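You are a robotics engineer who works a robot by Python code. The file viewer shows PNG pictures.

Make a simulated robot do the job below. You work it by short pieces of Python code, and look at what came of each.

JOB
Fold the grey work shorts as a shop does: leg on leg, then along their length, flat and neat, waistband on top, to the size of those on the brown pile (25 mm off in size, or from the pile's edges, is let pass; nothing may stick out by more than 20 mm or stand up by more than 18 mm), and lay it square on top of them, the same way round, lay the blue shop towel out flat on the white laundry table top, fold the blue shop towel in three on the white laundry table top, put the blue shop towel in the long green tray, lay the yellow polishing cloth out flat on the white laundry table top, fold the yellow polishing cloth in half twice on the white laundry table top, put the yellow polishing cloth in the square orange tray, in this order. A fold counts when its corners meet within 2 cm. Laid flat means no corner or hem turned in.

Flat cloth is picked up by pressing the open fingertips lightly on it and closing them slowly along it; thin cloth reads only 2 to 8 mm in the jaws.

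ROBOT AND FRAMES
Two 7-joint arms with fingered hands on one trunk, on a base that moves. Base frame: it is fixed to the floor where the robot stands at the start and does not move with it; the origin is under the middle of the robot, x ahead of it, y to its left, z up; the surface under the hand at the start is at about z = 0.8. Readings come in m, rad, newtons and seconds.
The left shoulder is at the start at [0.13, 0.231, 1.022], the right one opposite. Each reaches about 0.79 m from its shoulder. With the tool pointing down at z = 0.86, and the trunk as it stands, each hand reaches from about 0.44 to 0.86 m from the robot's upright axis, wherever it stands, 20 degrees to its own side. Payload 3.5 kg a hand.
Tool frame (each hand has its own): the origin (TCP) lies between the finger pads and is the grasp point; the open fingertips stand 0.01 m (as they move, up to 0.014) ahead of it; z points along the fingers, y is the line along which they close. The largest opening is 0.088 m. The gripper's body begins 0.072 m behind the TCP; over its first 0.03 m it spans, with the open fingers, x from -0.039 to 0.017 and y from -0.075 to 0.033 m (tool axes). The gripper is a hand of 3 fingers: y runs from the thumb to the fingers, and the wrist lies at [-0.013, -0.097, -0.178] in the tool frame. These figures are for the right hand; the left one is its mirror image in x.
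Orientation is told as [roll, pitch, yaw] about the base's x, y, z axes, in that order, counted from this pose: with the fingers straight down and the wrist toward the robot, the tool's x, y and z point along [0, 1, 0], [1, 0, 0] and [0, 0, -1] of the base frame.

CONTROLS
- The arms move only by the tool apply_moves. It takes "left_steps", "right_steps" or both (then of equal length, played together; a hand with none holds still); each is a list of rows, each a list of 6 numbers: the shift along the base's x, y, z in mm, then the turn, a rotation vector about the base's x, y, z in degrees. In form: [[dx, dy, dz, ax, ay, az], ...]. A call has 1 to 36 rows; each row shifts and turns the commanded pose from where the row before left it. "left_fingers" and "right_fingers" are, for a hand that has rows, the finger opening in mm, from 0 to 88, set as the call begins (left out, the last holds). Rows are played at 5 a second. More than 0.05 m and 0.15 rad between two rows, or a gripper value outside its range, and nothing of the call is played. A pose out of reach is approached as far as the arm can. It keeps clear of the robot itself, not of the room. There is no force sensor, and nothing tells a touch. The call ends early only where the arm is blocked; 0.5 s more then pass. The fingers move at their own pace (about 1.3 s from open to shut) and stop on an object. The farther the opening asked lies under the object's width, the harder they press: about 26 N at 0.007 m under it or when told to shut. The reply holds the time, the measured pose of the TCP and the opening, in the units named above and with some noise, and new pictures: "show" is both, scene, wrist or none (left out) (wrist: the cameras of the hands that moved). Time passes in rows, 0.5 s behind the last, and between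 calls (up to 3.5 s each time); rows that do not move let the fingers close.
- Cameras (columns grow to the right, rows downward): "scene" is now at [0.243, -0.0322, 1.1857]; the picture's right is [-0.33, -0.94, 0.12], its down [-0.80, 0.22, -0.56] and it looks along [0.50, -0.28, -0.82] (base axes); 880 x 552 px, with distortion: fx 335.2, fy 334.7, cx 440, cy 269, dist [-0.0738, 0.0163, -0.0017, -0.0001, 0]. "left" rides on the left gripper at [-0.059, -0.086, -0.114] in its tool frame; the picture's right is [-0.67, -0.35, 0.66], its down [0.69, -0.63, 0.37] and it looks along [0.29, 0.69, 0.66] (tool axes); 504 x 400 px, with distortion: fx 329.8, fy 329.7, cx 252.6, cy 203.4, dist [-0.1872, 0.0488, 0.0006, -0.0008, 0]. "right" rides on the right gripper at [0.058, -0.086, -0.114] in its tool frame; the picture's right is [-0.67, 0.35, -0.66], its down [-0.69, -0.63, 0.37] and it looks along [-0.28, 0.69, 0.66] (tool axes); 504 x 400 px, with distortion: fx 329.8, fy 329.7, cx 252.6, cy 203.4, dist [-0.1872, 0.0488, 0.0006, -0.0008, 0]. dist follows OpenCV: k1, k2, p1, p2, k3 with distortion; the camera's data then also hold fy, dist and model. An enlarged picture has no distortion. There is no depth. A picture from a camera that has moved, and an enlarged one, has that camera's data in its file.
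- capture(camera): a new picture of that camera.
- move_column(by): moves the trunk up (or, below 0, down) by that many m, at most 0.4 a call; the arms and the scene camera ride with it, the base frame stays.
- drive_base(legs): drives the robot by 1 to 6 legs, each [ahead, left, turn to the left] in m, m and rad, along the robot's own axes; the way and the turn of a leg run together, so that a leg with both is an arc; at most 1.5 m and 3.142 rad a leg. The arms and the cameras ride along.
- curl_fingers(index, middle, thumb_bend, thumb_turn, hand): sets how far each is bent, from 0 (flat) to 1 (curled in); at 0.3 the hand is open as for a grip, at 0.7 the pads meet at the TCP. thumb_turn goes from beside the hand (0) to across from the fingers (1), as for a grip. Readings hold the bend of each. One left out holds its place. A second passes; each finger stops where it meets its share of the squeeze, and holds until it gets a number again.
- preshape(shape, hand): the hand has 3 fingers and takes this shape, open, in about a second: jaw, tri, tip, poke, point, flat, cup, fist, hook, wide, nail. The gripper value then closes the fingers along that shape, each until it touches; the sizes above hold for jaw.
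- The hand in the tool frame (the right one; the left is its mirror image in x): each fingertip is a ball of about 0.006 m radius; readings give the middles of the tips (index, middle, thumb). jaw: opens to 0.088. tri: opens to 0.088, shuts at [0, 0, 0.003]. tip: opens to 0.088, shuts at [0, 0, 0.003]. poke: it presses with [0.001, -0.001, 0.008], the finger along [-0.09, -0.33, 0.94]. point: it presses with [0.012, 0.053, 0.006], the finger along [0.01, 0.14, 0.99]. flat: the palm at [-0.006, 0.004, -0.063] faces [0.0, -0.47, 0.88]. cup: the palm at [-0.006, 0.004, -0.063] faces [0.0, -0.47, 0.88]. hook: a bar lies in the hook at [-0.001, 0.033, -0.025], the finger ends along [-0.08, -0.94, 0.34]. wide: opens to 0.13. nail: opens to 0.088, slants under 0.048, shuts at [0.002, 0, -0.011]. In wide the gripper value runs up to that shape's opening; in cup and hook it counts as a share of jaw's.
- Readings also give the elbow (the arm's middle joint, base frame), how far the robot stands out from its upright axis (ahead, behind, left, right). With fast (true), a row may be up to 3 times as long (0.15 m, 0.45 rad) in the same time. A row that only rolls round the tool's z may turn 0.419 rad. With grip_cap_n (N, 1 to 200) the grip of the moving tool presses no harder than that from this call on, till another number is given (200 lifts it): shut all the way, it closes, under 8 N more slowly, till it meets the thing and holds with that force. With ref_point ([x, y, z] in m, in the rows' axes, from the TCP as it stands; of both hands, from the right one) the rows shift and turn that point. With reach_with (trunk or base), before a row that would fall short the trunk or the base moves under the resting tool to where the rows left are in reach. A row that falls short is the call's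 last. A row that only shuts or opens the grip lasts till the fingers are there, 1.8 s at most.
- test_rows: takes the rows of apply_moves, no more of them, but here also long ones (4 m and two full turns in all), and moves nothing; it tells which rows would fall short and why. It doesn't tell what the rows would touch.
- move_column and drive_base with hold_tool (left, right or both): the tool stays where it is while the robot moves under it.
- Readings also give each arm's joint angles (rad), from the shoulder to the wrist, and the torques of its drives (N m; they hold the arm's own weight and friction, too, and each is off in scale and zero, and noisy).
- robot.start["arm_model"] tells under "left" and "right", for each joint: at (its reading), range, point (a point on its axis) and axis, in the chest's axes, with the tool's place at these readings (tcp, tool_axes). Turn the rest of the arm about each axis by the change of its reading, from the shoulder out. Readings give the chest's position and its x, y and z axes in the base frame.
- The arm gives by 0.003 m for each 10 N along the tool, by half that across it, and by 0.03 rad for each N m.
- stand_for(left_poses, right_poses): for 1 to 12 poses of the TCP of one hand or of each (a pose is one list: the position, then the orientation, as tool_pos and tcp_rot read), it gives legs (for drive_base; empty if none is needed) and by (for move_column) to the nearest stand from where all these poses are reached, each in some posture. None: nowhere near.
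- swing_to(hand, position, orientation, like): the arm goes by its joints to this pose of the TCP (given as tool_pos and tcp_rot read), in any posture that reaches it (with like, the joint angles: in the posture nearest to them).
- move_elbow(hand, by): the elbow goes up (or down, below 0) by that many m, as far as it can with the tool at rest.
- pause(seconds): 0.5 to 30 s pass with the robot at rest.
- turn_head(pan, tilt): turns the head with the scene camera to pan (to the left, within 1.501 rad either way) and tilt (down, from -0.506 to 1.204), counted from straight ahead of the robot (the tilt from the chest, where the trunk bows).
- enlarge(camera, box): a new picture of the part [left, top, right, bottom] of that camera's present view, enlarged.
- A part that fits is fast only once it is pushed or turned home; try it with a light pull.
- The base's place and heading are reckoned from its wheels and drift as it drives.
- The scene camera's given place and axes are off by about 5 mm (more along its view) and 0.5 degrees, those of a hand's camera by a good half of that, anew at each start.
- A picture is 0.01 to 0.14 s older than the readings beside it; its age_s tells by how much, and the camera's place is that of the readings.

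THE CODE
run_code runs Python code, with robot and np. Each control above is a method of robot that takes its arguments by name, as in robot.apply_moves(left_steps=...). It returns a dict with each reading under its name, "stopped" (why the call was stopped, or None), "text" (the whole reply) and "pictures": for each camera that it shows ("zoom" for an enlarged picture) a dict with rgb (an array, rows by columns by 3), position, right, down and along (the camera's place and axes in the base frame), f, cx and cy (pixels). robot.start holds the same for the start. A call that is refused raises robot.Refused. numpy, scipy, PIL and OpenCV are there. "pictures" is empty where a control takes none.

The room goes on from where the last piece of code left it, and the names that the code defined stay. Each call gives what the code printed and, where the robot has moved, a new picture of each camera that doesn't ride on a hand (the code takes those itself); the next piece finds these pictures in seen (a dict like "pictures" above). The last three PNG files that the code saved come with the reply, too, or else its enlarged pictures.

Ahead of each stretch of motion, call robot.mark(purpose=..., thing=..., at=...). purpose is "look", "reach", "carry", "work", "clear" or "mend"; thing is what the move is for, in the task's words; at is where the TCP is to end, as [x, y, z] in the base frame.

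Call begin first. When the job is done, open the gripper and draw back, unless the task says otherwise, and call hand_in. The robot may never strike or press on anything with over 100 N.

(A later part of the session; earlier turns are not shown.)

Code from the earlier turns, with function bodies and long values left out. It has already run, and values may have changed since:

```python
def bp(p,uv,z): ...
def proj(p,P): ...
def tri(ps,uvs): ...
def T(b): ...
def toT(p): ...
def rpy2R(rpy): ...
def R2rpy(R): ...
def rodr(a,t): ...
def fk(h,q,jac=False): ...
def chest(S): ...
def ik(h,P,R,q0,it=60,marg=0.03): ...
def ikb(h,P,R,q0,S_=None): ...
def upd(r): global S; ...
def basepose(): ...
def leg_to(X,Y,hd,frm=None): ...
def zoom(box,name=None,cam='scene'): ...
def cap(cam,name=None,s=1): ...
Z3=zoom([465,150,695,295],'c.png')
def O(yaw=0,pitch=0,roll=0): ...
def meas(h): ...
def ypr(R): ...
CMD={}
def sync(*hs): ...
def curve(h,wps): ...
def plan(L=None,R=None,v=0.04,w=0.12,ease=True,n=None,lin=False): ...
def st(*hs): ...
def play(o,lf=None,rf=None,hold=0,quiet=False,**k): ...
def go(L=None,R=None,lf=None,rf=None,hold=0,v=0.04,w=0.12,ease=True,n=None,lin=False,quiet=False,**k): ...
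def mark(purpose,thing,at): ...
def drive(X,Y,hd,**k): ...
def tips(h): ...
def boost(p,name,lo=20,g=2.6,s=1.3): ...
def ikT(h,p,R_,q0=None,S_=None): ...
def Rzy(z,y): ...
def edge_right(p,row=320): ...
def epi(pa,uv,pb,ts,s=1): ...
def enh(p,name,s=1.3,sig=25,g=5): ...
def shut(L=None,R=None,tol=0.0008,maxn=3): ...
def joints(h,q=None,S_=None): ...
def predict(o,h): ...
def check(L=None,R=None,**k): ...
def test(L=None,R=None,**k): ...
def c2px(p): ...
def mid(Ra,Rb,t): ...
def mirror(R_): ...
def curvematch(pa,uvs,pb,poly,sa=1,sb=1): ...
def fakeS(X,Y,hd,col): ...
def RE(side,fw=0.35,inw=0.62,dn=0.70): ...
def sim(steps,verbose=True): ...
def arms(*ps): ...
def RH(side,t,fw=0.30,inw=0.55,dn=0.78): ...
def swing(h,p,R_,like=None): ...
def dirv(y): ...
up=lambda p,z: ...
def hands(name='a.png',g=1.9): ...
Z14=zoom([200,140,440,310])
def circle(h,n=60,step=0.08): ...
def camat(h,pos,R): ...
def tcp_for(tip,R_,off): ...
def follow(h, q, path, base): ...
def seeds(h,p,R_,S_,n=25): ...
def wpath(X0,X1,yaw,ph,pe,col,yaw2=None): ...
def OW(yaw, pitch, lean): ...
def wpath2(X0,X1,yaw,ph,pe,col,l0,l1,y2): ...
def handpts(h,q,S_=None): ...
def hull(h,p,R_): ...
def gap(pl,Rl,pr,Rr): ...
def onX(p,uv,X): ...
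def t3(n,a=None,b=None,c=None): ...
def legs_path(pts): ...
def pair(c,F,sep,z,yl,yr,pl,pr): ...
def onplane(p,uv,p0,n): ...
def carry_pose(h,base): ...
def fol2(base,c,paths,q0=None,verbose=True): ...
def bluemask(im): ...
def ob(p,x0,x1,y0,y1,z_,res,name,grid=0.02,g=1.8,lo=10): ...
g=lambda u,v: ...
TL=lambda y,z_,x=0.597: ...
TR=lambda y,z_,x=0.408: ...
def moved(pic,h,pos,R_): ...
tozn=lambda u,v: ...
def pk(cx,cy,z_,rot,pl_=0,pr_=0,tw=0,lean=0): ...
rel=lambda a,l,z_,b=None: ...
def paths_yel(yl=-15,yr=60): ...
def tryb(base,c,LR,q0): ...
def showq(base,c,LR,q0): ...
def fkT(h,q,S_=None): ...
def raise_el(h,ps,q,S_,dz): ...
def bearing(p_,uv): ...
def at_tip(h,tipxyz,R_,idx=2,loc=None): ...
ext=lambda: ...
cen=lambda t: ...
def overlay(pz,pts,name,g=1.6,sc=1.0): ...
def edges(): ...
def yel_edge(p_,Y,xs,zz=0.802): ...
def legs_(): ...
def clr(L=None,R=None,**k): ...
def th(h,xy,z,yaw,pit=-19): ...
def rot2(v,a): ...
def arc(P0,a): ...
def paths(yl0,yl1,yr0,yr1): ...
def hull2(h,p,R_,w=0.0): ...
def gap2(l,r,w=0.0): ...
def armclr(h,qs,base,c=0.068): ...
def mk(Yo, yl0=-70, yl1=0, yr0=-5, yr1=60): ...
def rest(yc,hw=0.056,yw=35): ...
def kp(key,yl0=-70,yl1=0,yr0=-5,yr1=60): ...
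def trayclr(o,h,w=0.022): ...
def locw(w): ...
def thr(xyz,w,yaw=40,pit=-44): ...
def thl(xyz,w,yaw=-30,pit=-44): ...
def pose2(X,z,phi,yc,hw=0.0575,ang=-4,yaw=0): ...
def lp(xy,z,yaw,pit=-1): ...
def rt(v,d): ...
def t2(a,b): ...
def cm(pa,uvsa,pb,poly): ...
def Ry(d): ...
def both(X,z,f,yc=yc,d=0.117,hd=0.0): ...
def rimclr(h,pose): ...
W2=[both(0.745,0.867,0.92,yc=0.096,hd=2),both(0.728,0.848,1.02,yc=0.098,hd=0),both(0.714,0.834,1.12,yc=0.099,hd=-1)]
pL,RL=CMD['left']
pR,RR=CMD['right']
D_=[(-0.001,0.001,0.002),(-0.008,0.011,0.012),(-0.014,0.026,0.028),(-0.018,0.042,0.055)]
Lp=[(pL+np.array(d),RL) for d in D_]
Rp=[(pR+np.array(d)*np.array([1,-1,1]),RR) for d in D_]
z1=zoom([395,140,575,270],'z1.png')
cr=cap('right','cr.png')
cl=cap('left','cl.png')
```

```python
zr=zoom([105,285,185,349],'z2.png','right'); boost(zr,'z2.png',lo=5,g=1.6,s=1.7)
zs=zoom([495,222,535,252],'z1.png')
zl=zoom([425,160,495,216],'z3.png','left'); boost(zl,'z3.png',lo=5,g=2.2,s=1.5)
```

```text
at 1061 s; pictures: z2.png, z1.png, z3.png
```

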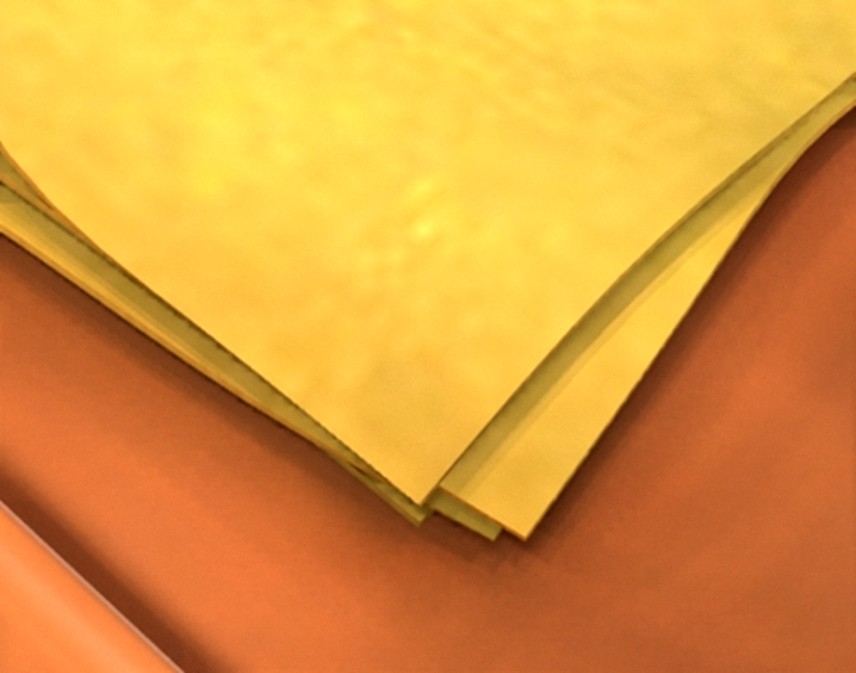

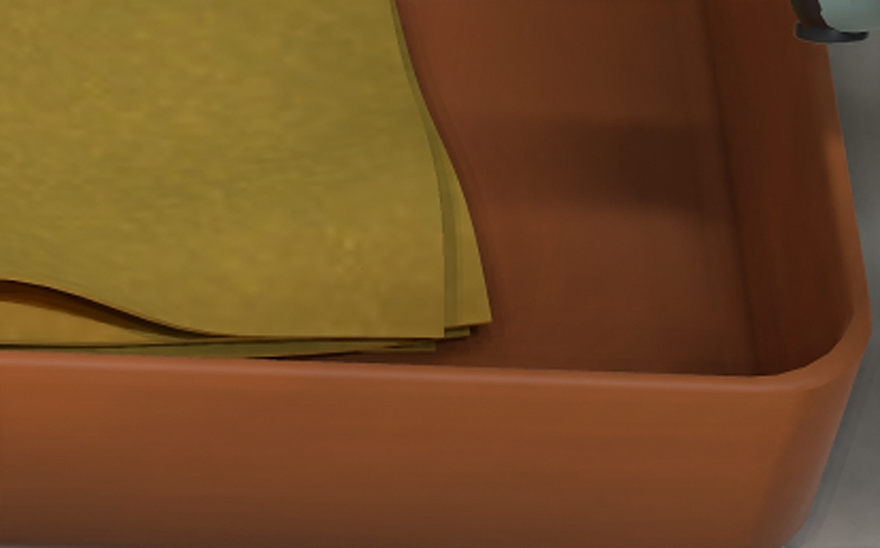

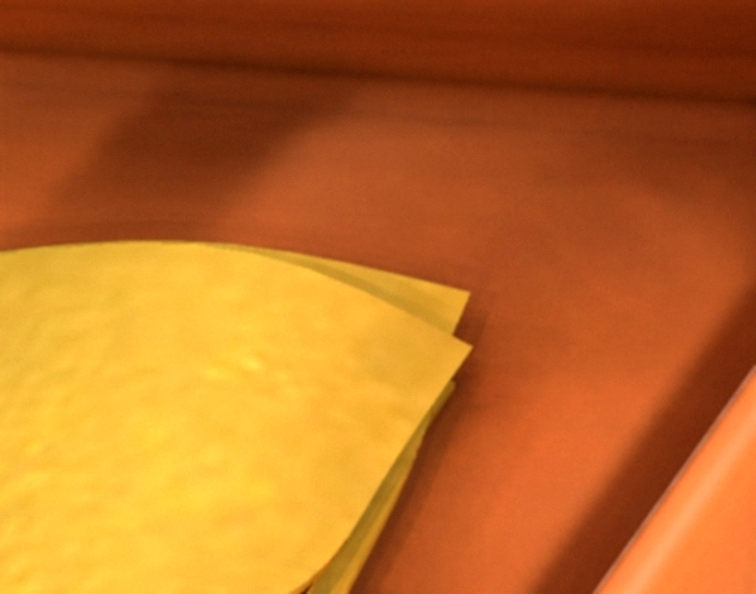

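```python
print('L4',tri([zr,zl],[(421/1.7,503/1.7),(472/1.5,347/1.5)]),'L3',tri([zr,zl],[(526/1.7,540/1.7),(470/1.5,293/1.5)]))
C={n:bp(zr,(uv[0]/1.7,uv[1]/1.7),z) for n,uv,z in (('L4',(421,503),0.811),('L3',(526,540),0.809),('L2',(494,541),0.807),('L1',(419,525),0.805))}
for n in C: print(n,np.round(C[n],4))
ks=list(C); print({a+b:round(1000*np.linalg.norm(C[a]-C[b]),1) for i,a in enumerate(ks) for b in ks[i+1:]})
print([np.round(bp(z1,uv,z),4) for uv,z in (((239,212),0.82),((527,207),0.81),((251,417),0.815),((575,425),0.809))])
print(tri([z1,cr],[(239,212),(131,157)]), tri([z1,cl],[(251,417),(380,328)]))
```

```text
L4 (array([0.6827, 0.0292, 0.8072]), [3.364602831304609, 2.847598142414893]) L3 (array([0.6855, 0.0228, 0.8076]), [1.8782681436051576, 1.5661088931284208])
L4 [0.6809 0.028  0.811 ]
L3 [0.6849 0.0224 0.809 ]
L2 [0.6847 0.0244 0.807 ]
L1 [0.6833 0.029  0.805 ]
{'L4L3': np.float64(7.2), 'L4L2': np.float64(6.6), 'L4L1': np.float64(6.6), 'L3L2': np.float64(2.8), 'L3L1': np.float64(7.9), 'L2L1': np.float64(5.2)}
[array([0.8058, 0.1884, 0.82  ]), array([0.8326, 0.0422, 0.81  ]), array([0.6715, 0.1691, 0.815 ]), array([0.6837, 0.0238, 0.809 ])]
(array([0.8129, 0.1892, 0.8148]), [1.0115276403056856, 0.4796972571587857]) (array([0.6689, 0.1686, 0.8183]), [0.7007970019772176, 0.5653363019970885])
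at 1061 s; pictures: none, as the robot has not moved
```

```python
pL,RL=CMD['left']; pR,RR=CMD['right']
Lp=[(np.array([0.665,0.23,0.93]),O(-25,-22,-15)),(np.array([0.54,0.29,0.96]),O(-30,-35,0))]
Rp=[(np.array([0.665,-0.03,0.93]),O(22,-22,17)),(np.array([0.54,-0.085,0.96]),O(30,-35,0))]
test(Lp,Rp); print(clr(Lp,Rp)); print(np.round(O(-21.6,-17.8,-22.9)-RL,2))
```

```text
7 rows: every row is in reach
{'left': 0.084, 'right': 0.124, 'gap': 0.138}
{'left': 0.084, 'right': 0.124, 'gap': 0.138}
[[-0.  0.  0.]
 [ 0.  0.  0.]
 [ 0.  0. -0.]]
at 1061 s; pictures: scene
```

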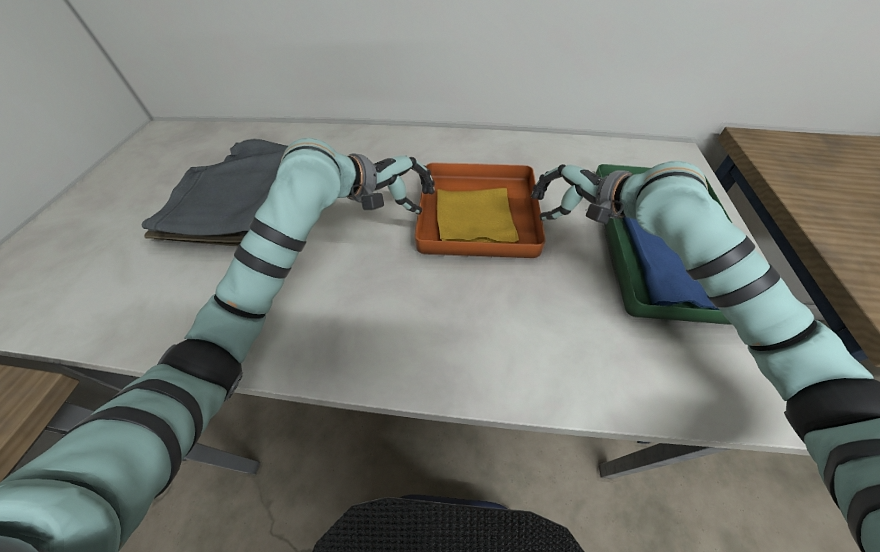

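```python
mark('clear','yellow polishing cloth',Rp[-1][0])
r=go(L=Lp,R=Rp,lf=88,rf=88,v=0.028,hold=1)
p=cap('scene','p.png')
za=zoom([125,120,345,260],'z1.png')
zb=zoom([580,150,800,340],'z2.png')
zc=zoom([395,140,575,270],'z3.png')
```

```text
left at [0.5384 0.2883 0.9632] ypr [-29.7 -35.   -0.2] err [-1.6 -1.7  3.2] w 0.0819 q [ 0.42  0.7   0.05  2.48  1.14 -1.39  0.67]
right at [ 0.5387 -0.0826  0.9596] ypr [ 30.2 -35.2   0.2] err [-1.3  2.4 -0.4] w 0.0828 q [ 0.35  1.09 -0.05  2.46  0.99 -0.99  0.82]
at 1063 s; pictures: scene, z1.png, z2.png, z3.png
```

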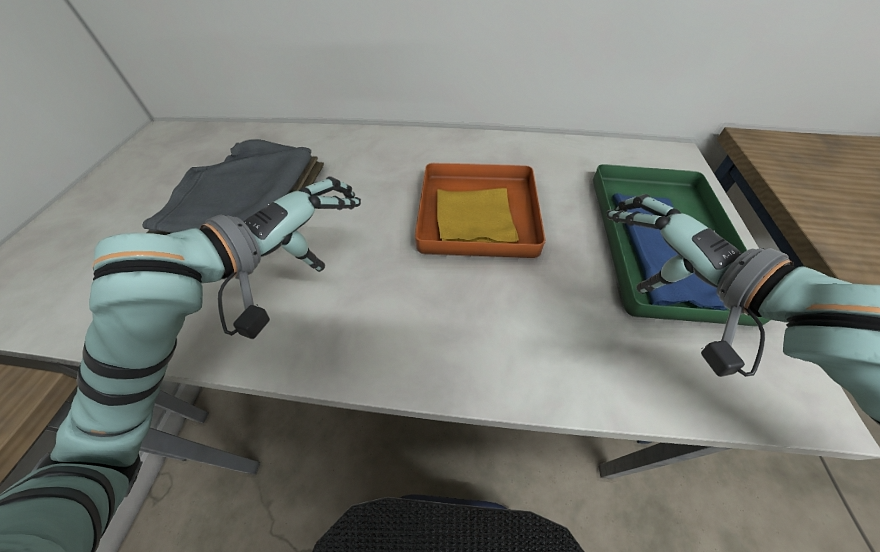

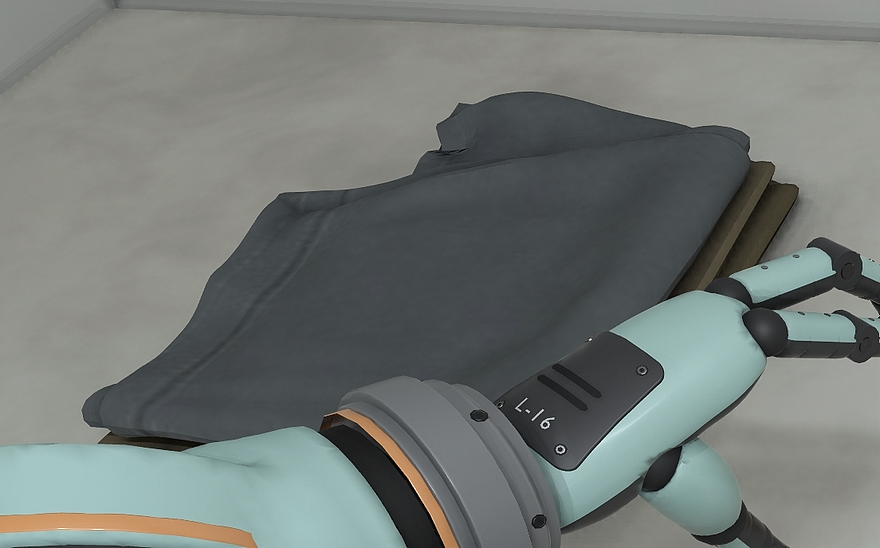

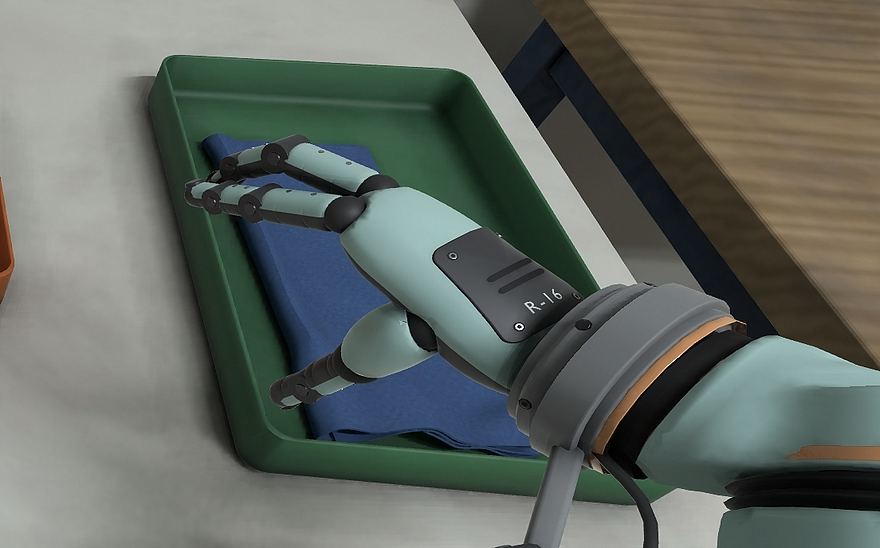

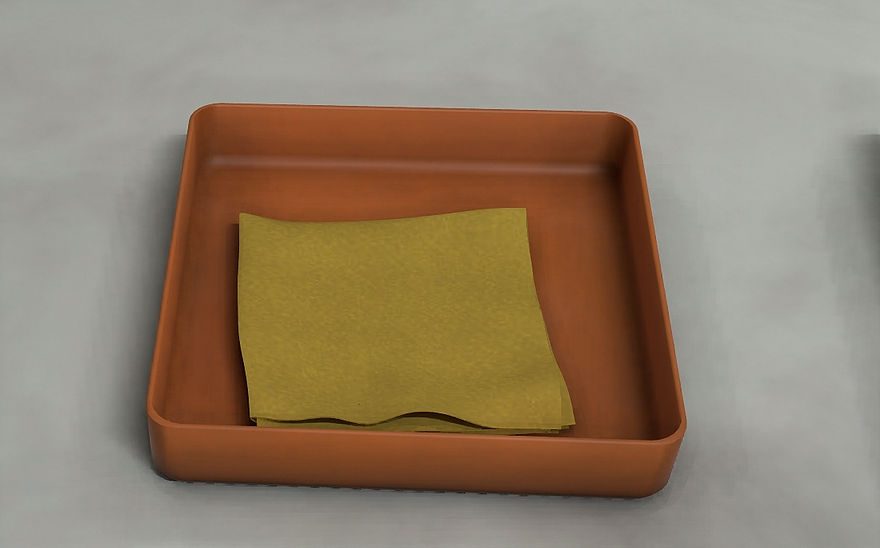

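```python
st()
p=cap('scene','p.png')
za=zoom([125,120,345,260],'z1.png')
ob(za,0.58,0.98,0.44,0.86,0.85,0.0005,'o.png')
for n,uv,z in (('pile far right top',(773,165),0.835),('pile far right low',(798,186),0.815),('pile near left',(100,443),0.83),('shorts near left',(84,410),0.85),('shorts far right',(748,140),0.85),('waist far end',(280,194),0.855),('under far left',(458,104),0.85),('under far mid',(530,92),0.86)):
    print(n,np.round(bp(za,uv,z),3))
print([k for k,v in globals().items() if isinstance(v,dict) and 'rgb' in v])
```

```text
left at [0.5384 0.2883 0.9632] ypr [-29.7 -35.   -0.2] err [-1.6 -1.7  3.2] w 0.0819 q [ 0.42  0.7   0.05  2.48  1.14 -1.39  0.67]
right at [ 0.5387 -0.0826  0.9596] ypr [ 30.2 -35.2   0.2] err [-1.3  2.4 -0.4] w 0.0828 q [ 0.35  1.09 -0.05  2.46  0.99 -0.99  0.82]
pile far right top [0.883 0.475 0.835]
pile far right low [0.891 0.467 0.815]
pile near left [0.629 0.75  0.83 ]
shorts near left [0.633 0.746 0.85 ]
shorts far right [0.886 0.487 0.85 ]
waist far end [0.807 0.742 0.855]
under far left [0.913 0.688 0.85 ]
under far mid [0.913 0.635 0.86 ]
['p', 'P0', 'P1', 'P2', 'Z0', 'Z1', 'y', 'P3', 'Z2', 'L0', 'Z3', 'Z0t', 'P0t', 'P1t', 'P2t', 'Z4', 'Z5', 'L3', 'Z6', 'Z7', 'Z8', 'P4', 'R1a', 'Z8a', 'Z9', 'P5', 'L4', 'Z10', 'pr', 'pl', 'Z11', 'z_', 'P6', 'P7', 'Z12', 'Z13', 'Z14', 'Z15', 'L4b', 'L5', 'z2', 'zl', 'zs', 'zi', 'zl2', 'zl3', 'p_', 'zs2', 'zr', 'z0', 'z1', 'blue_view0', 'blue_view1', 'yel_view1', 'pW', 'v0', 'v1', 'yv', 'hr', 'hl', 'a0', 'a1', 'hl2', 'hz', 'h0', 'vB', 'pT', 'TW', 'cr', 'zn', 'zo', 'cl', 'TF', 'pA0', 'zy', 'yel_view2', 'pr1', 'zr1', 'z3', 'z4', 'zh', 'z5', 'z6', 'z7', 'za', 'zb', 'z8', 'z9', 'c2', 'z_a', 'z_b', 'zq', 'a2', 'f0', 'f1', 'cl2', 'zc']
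at 1063 s; pictures: p.png, z1.png, o.png
```

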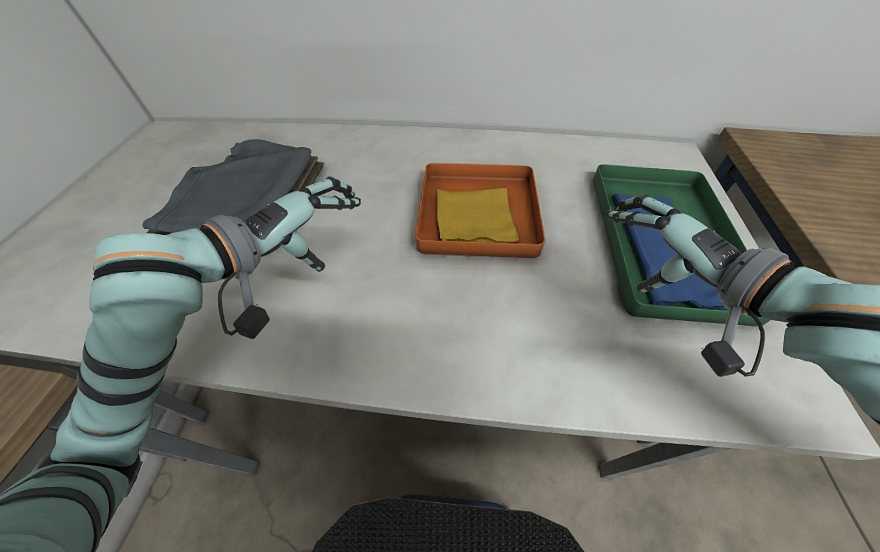

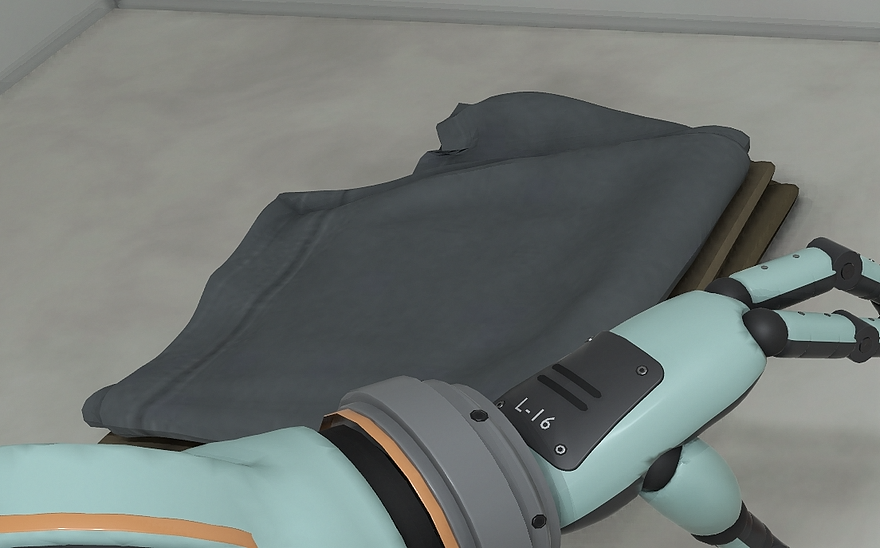

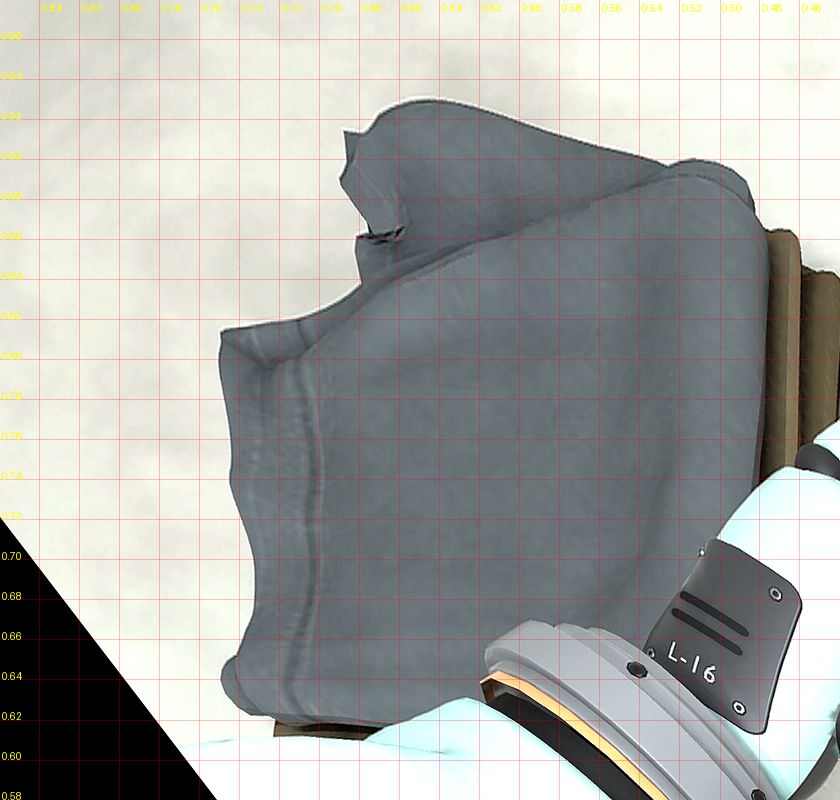

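```python
names=[k for k,v in globals().items() if isinstance(v,dict) and 'rgb' in v]
pc=np.array([0.76,0.62,0.84])
for k in names:
    v=globals()[k]
    try:
        uv=proj(v,pc); h,w=v['rgb'].shape[:2]
        if 0<uv[0]<w and 0<uv[1]<h:
            c=v['rgb'][int(uv[1]),int(uv[0])]
            print(k,np.round(v['position'],2),round(v['f']),np.round(uv),c)
    except Exception as e: print(k,'err',e)
```

```text
p [0.25 0.12 1.28] 335 [233. 188.] [68 73 75]
P1 [0.25 0.04 1.2 ] 335 [330. 191.] [ 6 15 33]
P3 [0.24 0.5  1.2 ] 335 [597. 198.] [72 67 54]
L0 [0.38 0.58 1.19] 330 [358.  91.] [57 48 36]
Z3 [0.24 0.5  1.2 ] 1209 [490. 188.] [72 67 53]
Z0t [0.18 0.15 1.21] 1008 [544. 228.] [87 81 66]
P0t [0.14 0.2  1.19] 335 [465.  80.] [86 79 65]
P1t [0.08 0.24 1.2 ] 335 [870. 207.] [85 78 64]
P2t [0.18 0.15 1.21] 335 [197. 183.] [88 82 67]
L3 [0.42 0.82 1.18] 330 [260. 243.] [53 45 34]
Z7 [0.24 0.5  1.2 ] 856 [849. 540.] [69 64 52]
Z8 [0.26 0.48 1.22] 894 [591. 280.] [73 77 80]
P4 [0.26 0.48 1.22] 335 [475. 305.] [57 61 62]
R1a [0.53 0.27 1.15] 685 [479.  72.] [108  97  78]
Z8a [0.26 0.48 1.22] 894 [590. 283.] [69 72 75]
Z9 [0.26 0.48 1.22] 877 [257. 277.] [16 17 18]
P5 [0.26 0.49 1.23] 335 [494. 325.] [41 45 44]
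Z10 [0.15 0.45 1.45] 1423 [377. 417.] [76 70 56]
pr [0.26 0.2  0.87] 330 [164.  87.] [73 75 73]
P6 [0.14 0.44 1.41] 335 [453. 293.] [58 62 64]
P7 [0.18 0.47 1.2 ] 335 [364. 157.] [47 51 52]
Z14 [0.35 0.46 1.2 ] 1035 [528. 261.] [55 61 62]
Z15 [0.35 0.46 1.2 ] 583 [629. 341.] [46 50 50]
L5 [0.56 0.79 1.14] 330 [412. 250.] [66 66 65]
zs2 [0.26 0.46 1.37] 1028 [701. 288.] [67 63 50]
z0 [0.35 0.46 1.21] 1314 [644. 281.] [152 184 182]
hr [ 0.55 -0.26  0.99] 330 [365.  21.] [87 92 92]
pT [0.09 0.41 1.36] 335 [306. 209.] [63 68 70]
pA0 [0.09 0.63 1.27] 335 [791. 264.] [65 70 72]
za [0.25 0.12 1.28] 1224 [451. 276.] [67 73 74]
at 1063 s; pictures: none, as the robot has not moved
```

```python
from PIL import Image
ims=[]
for k,z in (('Z3',0.835),('Z10',0.835),('Z14',0.855),('L5',0.855),('pT',0.855),('pA0',0.855)):
    ob(globals()[k],0.58,0.98,0.44,0.84,z,0.0008,'t_%s.png'%k)
    ims.append(Image.open('t_%s.png'%k).convert('RGB'))
w,h=ims[0].size
M_=Image.new('RGB',(3*w,2*h))
for i,im in enumerate(ims): M_.paste(im,((i%3)*w,(i//3)*h))
Image.fromarray(Z14['rgb']).save('a.png'); Image.fromarray(Z3['rgb']).save('b.png')
M_.save('m.png')
```

```text
at 1063 s; pictures: a.png, b.png, m.png
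```

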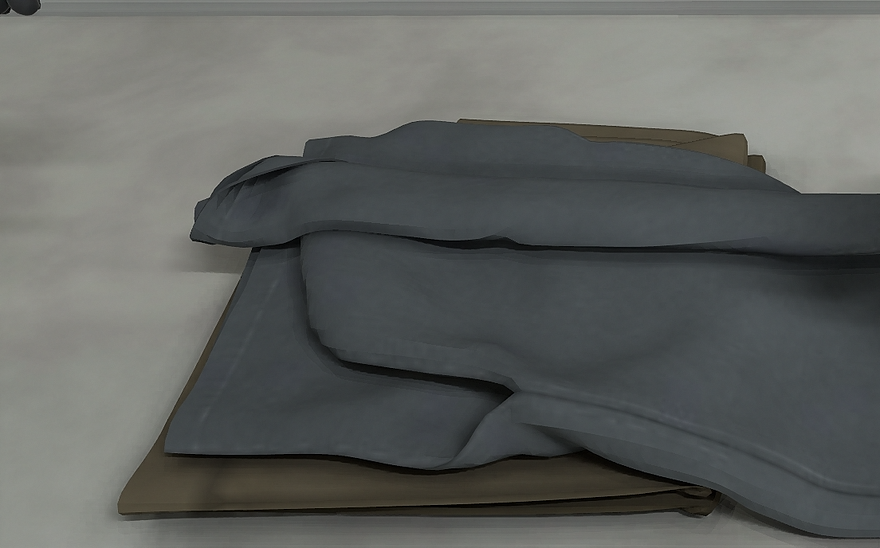

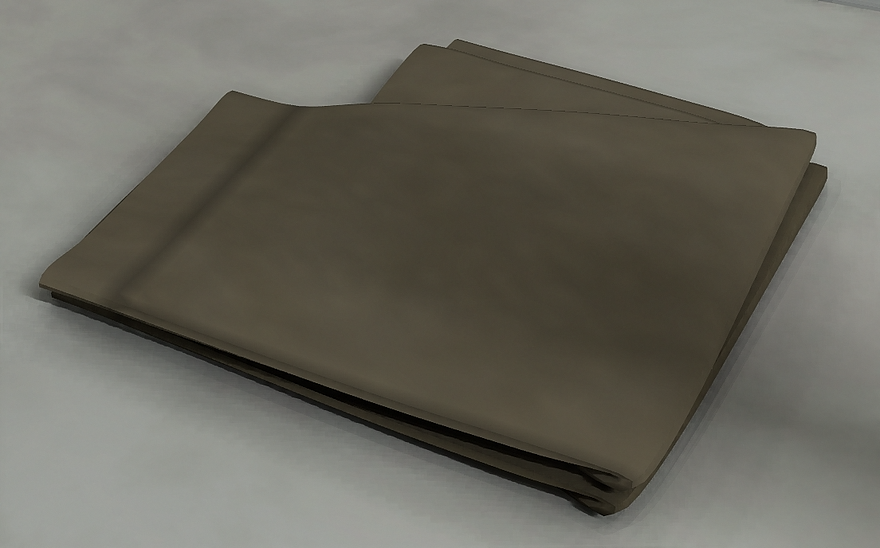

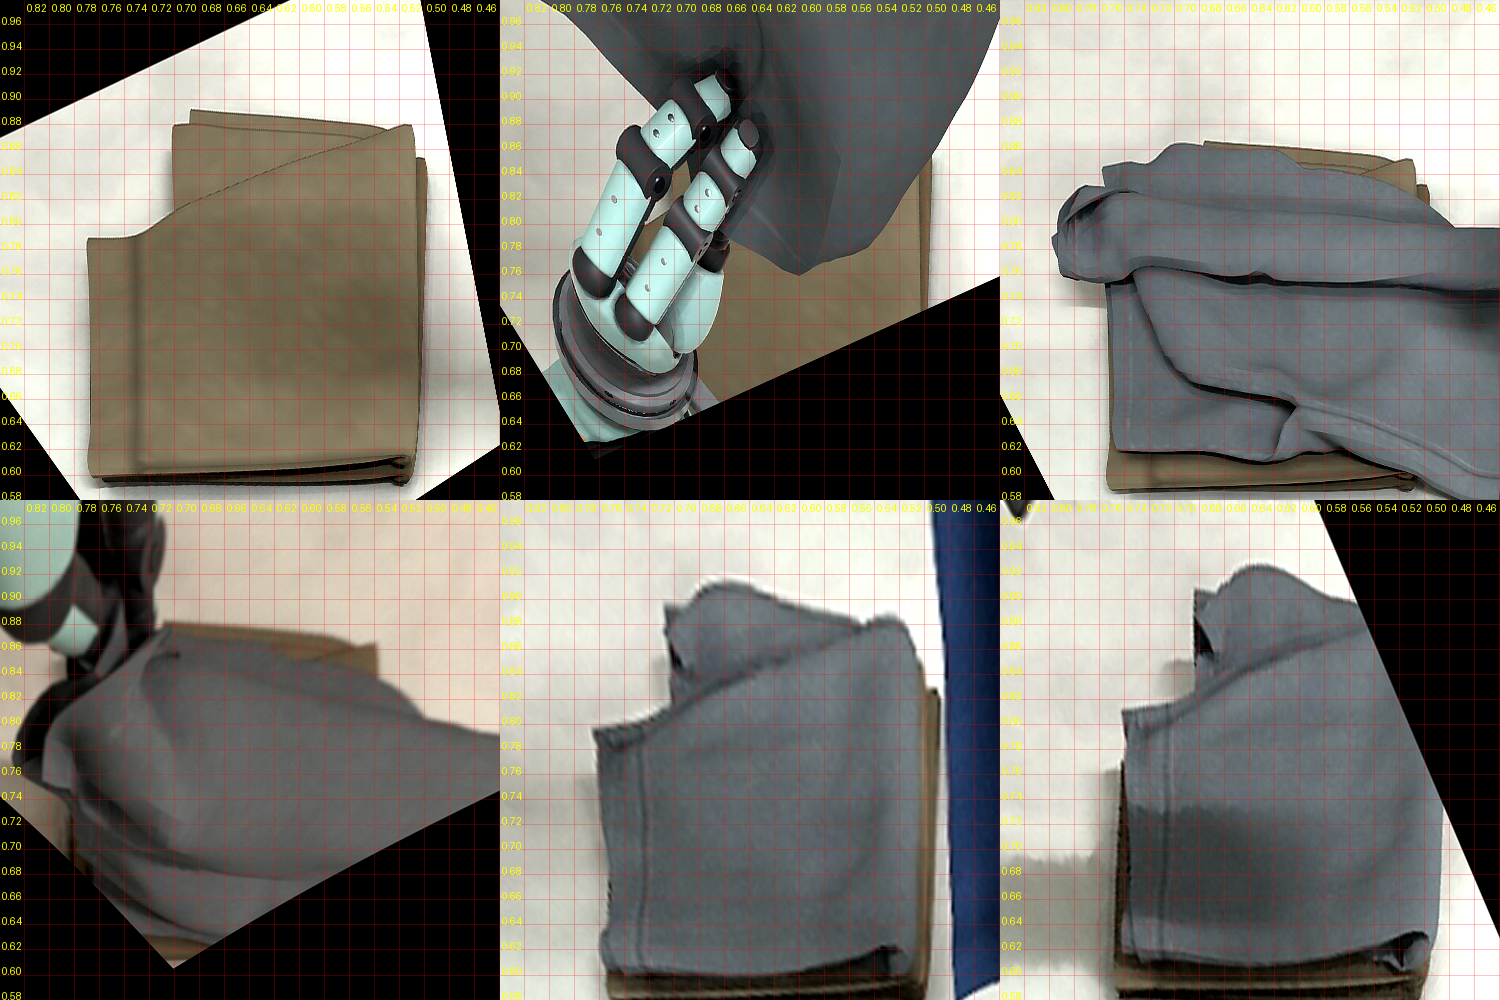

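```python
cr=cap('right','cr.png'); cl=cap('left','cl.png')
for q in ([0.63,0.5,0.84],[0.9,0.5,0.84],[0.9,0.69,0.85],[0.63,0.75,0.85]):
    print(np.round(proj(cr,np.array(q))),np.round(proj(cl,np.array(q))))
print(cr['position'])
```

```text
[-49. -18.] [176. 557.]
[83. 65.] [170. 394.]
[54. 18.] [ 88. 481.]
[-127. -128.] [-10000. -10000.]
[ 0.3915 -0.1021  1.0026]
at 1063 s; pictures: cr.png, cl.png
```

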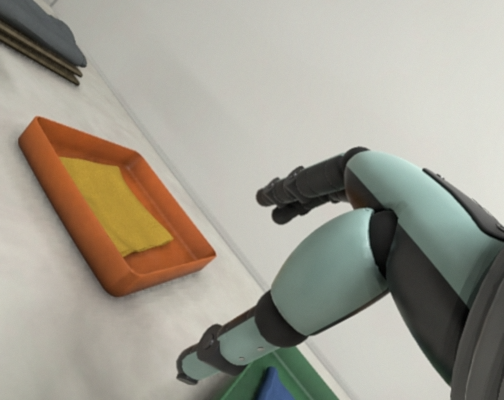

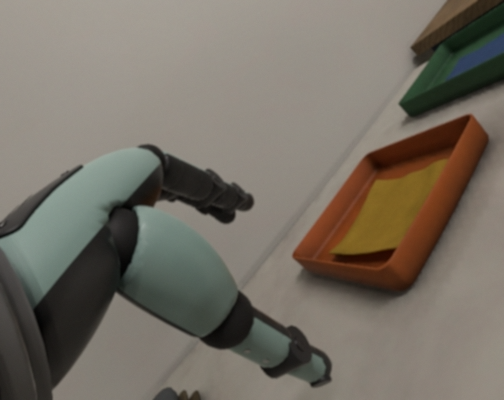

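```python
zr=zoom([0,0,120,96],'z2.png','right'); boost(zr,'z2.png',lo=5,g=1.6,s=1.8)
for z in (0.845,0.855,0.865,0.875):
    a=bp(za,(458,104),z); b=bp(za,(530,92),z); c=bp(za,(748,140),z)
    print(z,np.round(a,3),np.round(proj(zr,a)*1.8),np.round(b,3),np.round(proj(zr,b)*1.8),np.round(c,3),np.round(proj(zr,c)*1.8))
```

```text
0.845 [0.921 0.694 0.845] [456. 213.] [0.937 0.653 0.845] [541. 302.] [0.894 0.491 0.845] [656. 503.]
0.855 [0.905 0.681 0.855] [452. 187.] [0.921 0.641 0.855] [538. 277.] [0.879 0.482 0.855] [654. 475.]
0.865 [0.89  0.668 0.865] [449. 159.] [0.906 0.628 0.865] [535. 250.] [0.864 0.474 0.865] [651. 446.]
0.875 [0.874 0.654 0.875] [445. 130.] [0.89  0.616 0.875] [532. 222.] [0.849 0.465 0.875] [648. 415.]
at 1063 s; pictures: z2.png
```

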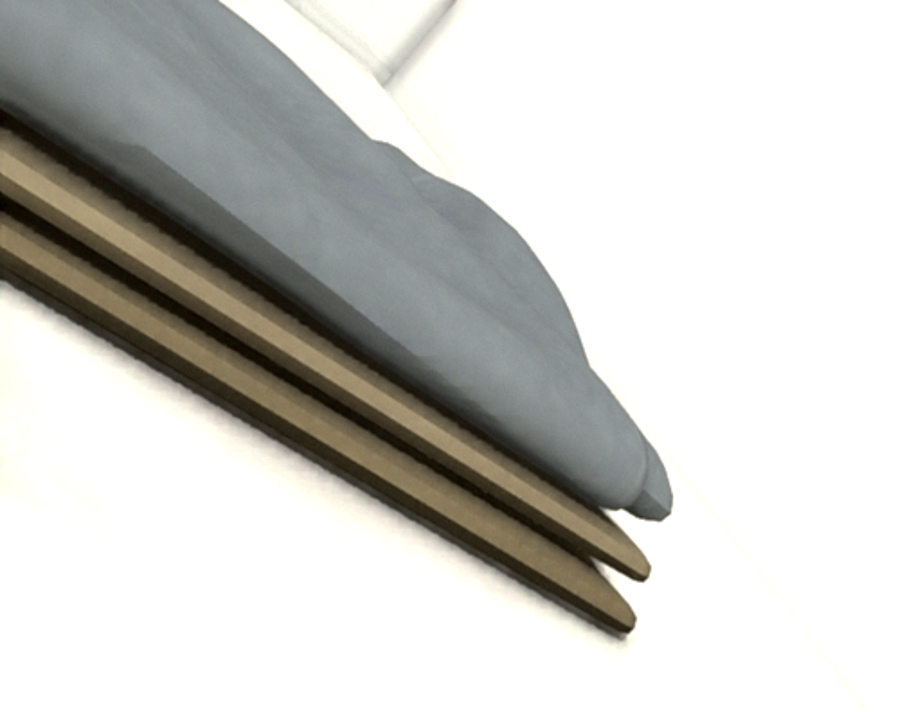

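Request:
hand_in()

```text
Handed in.
```

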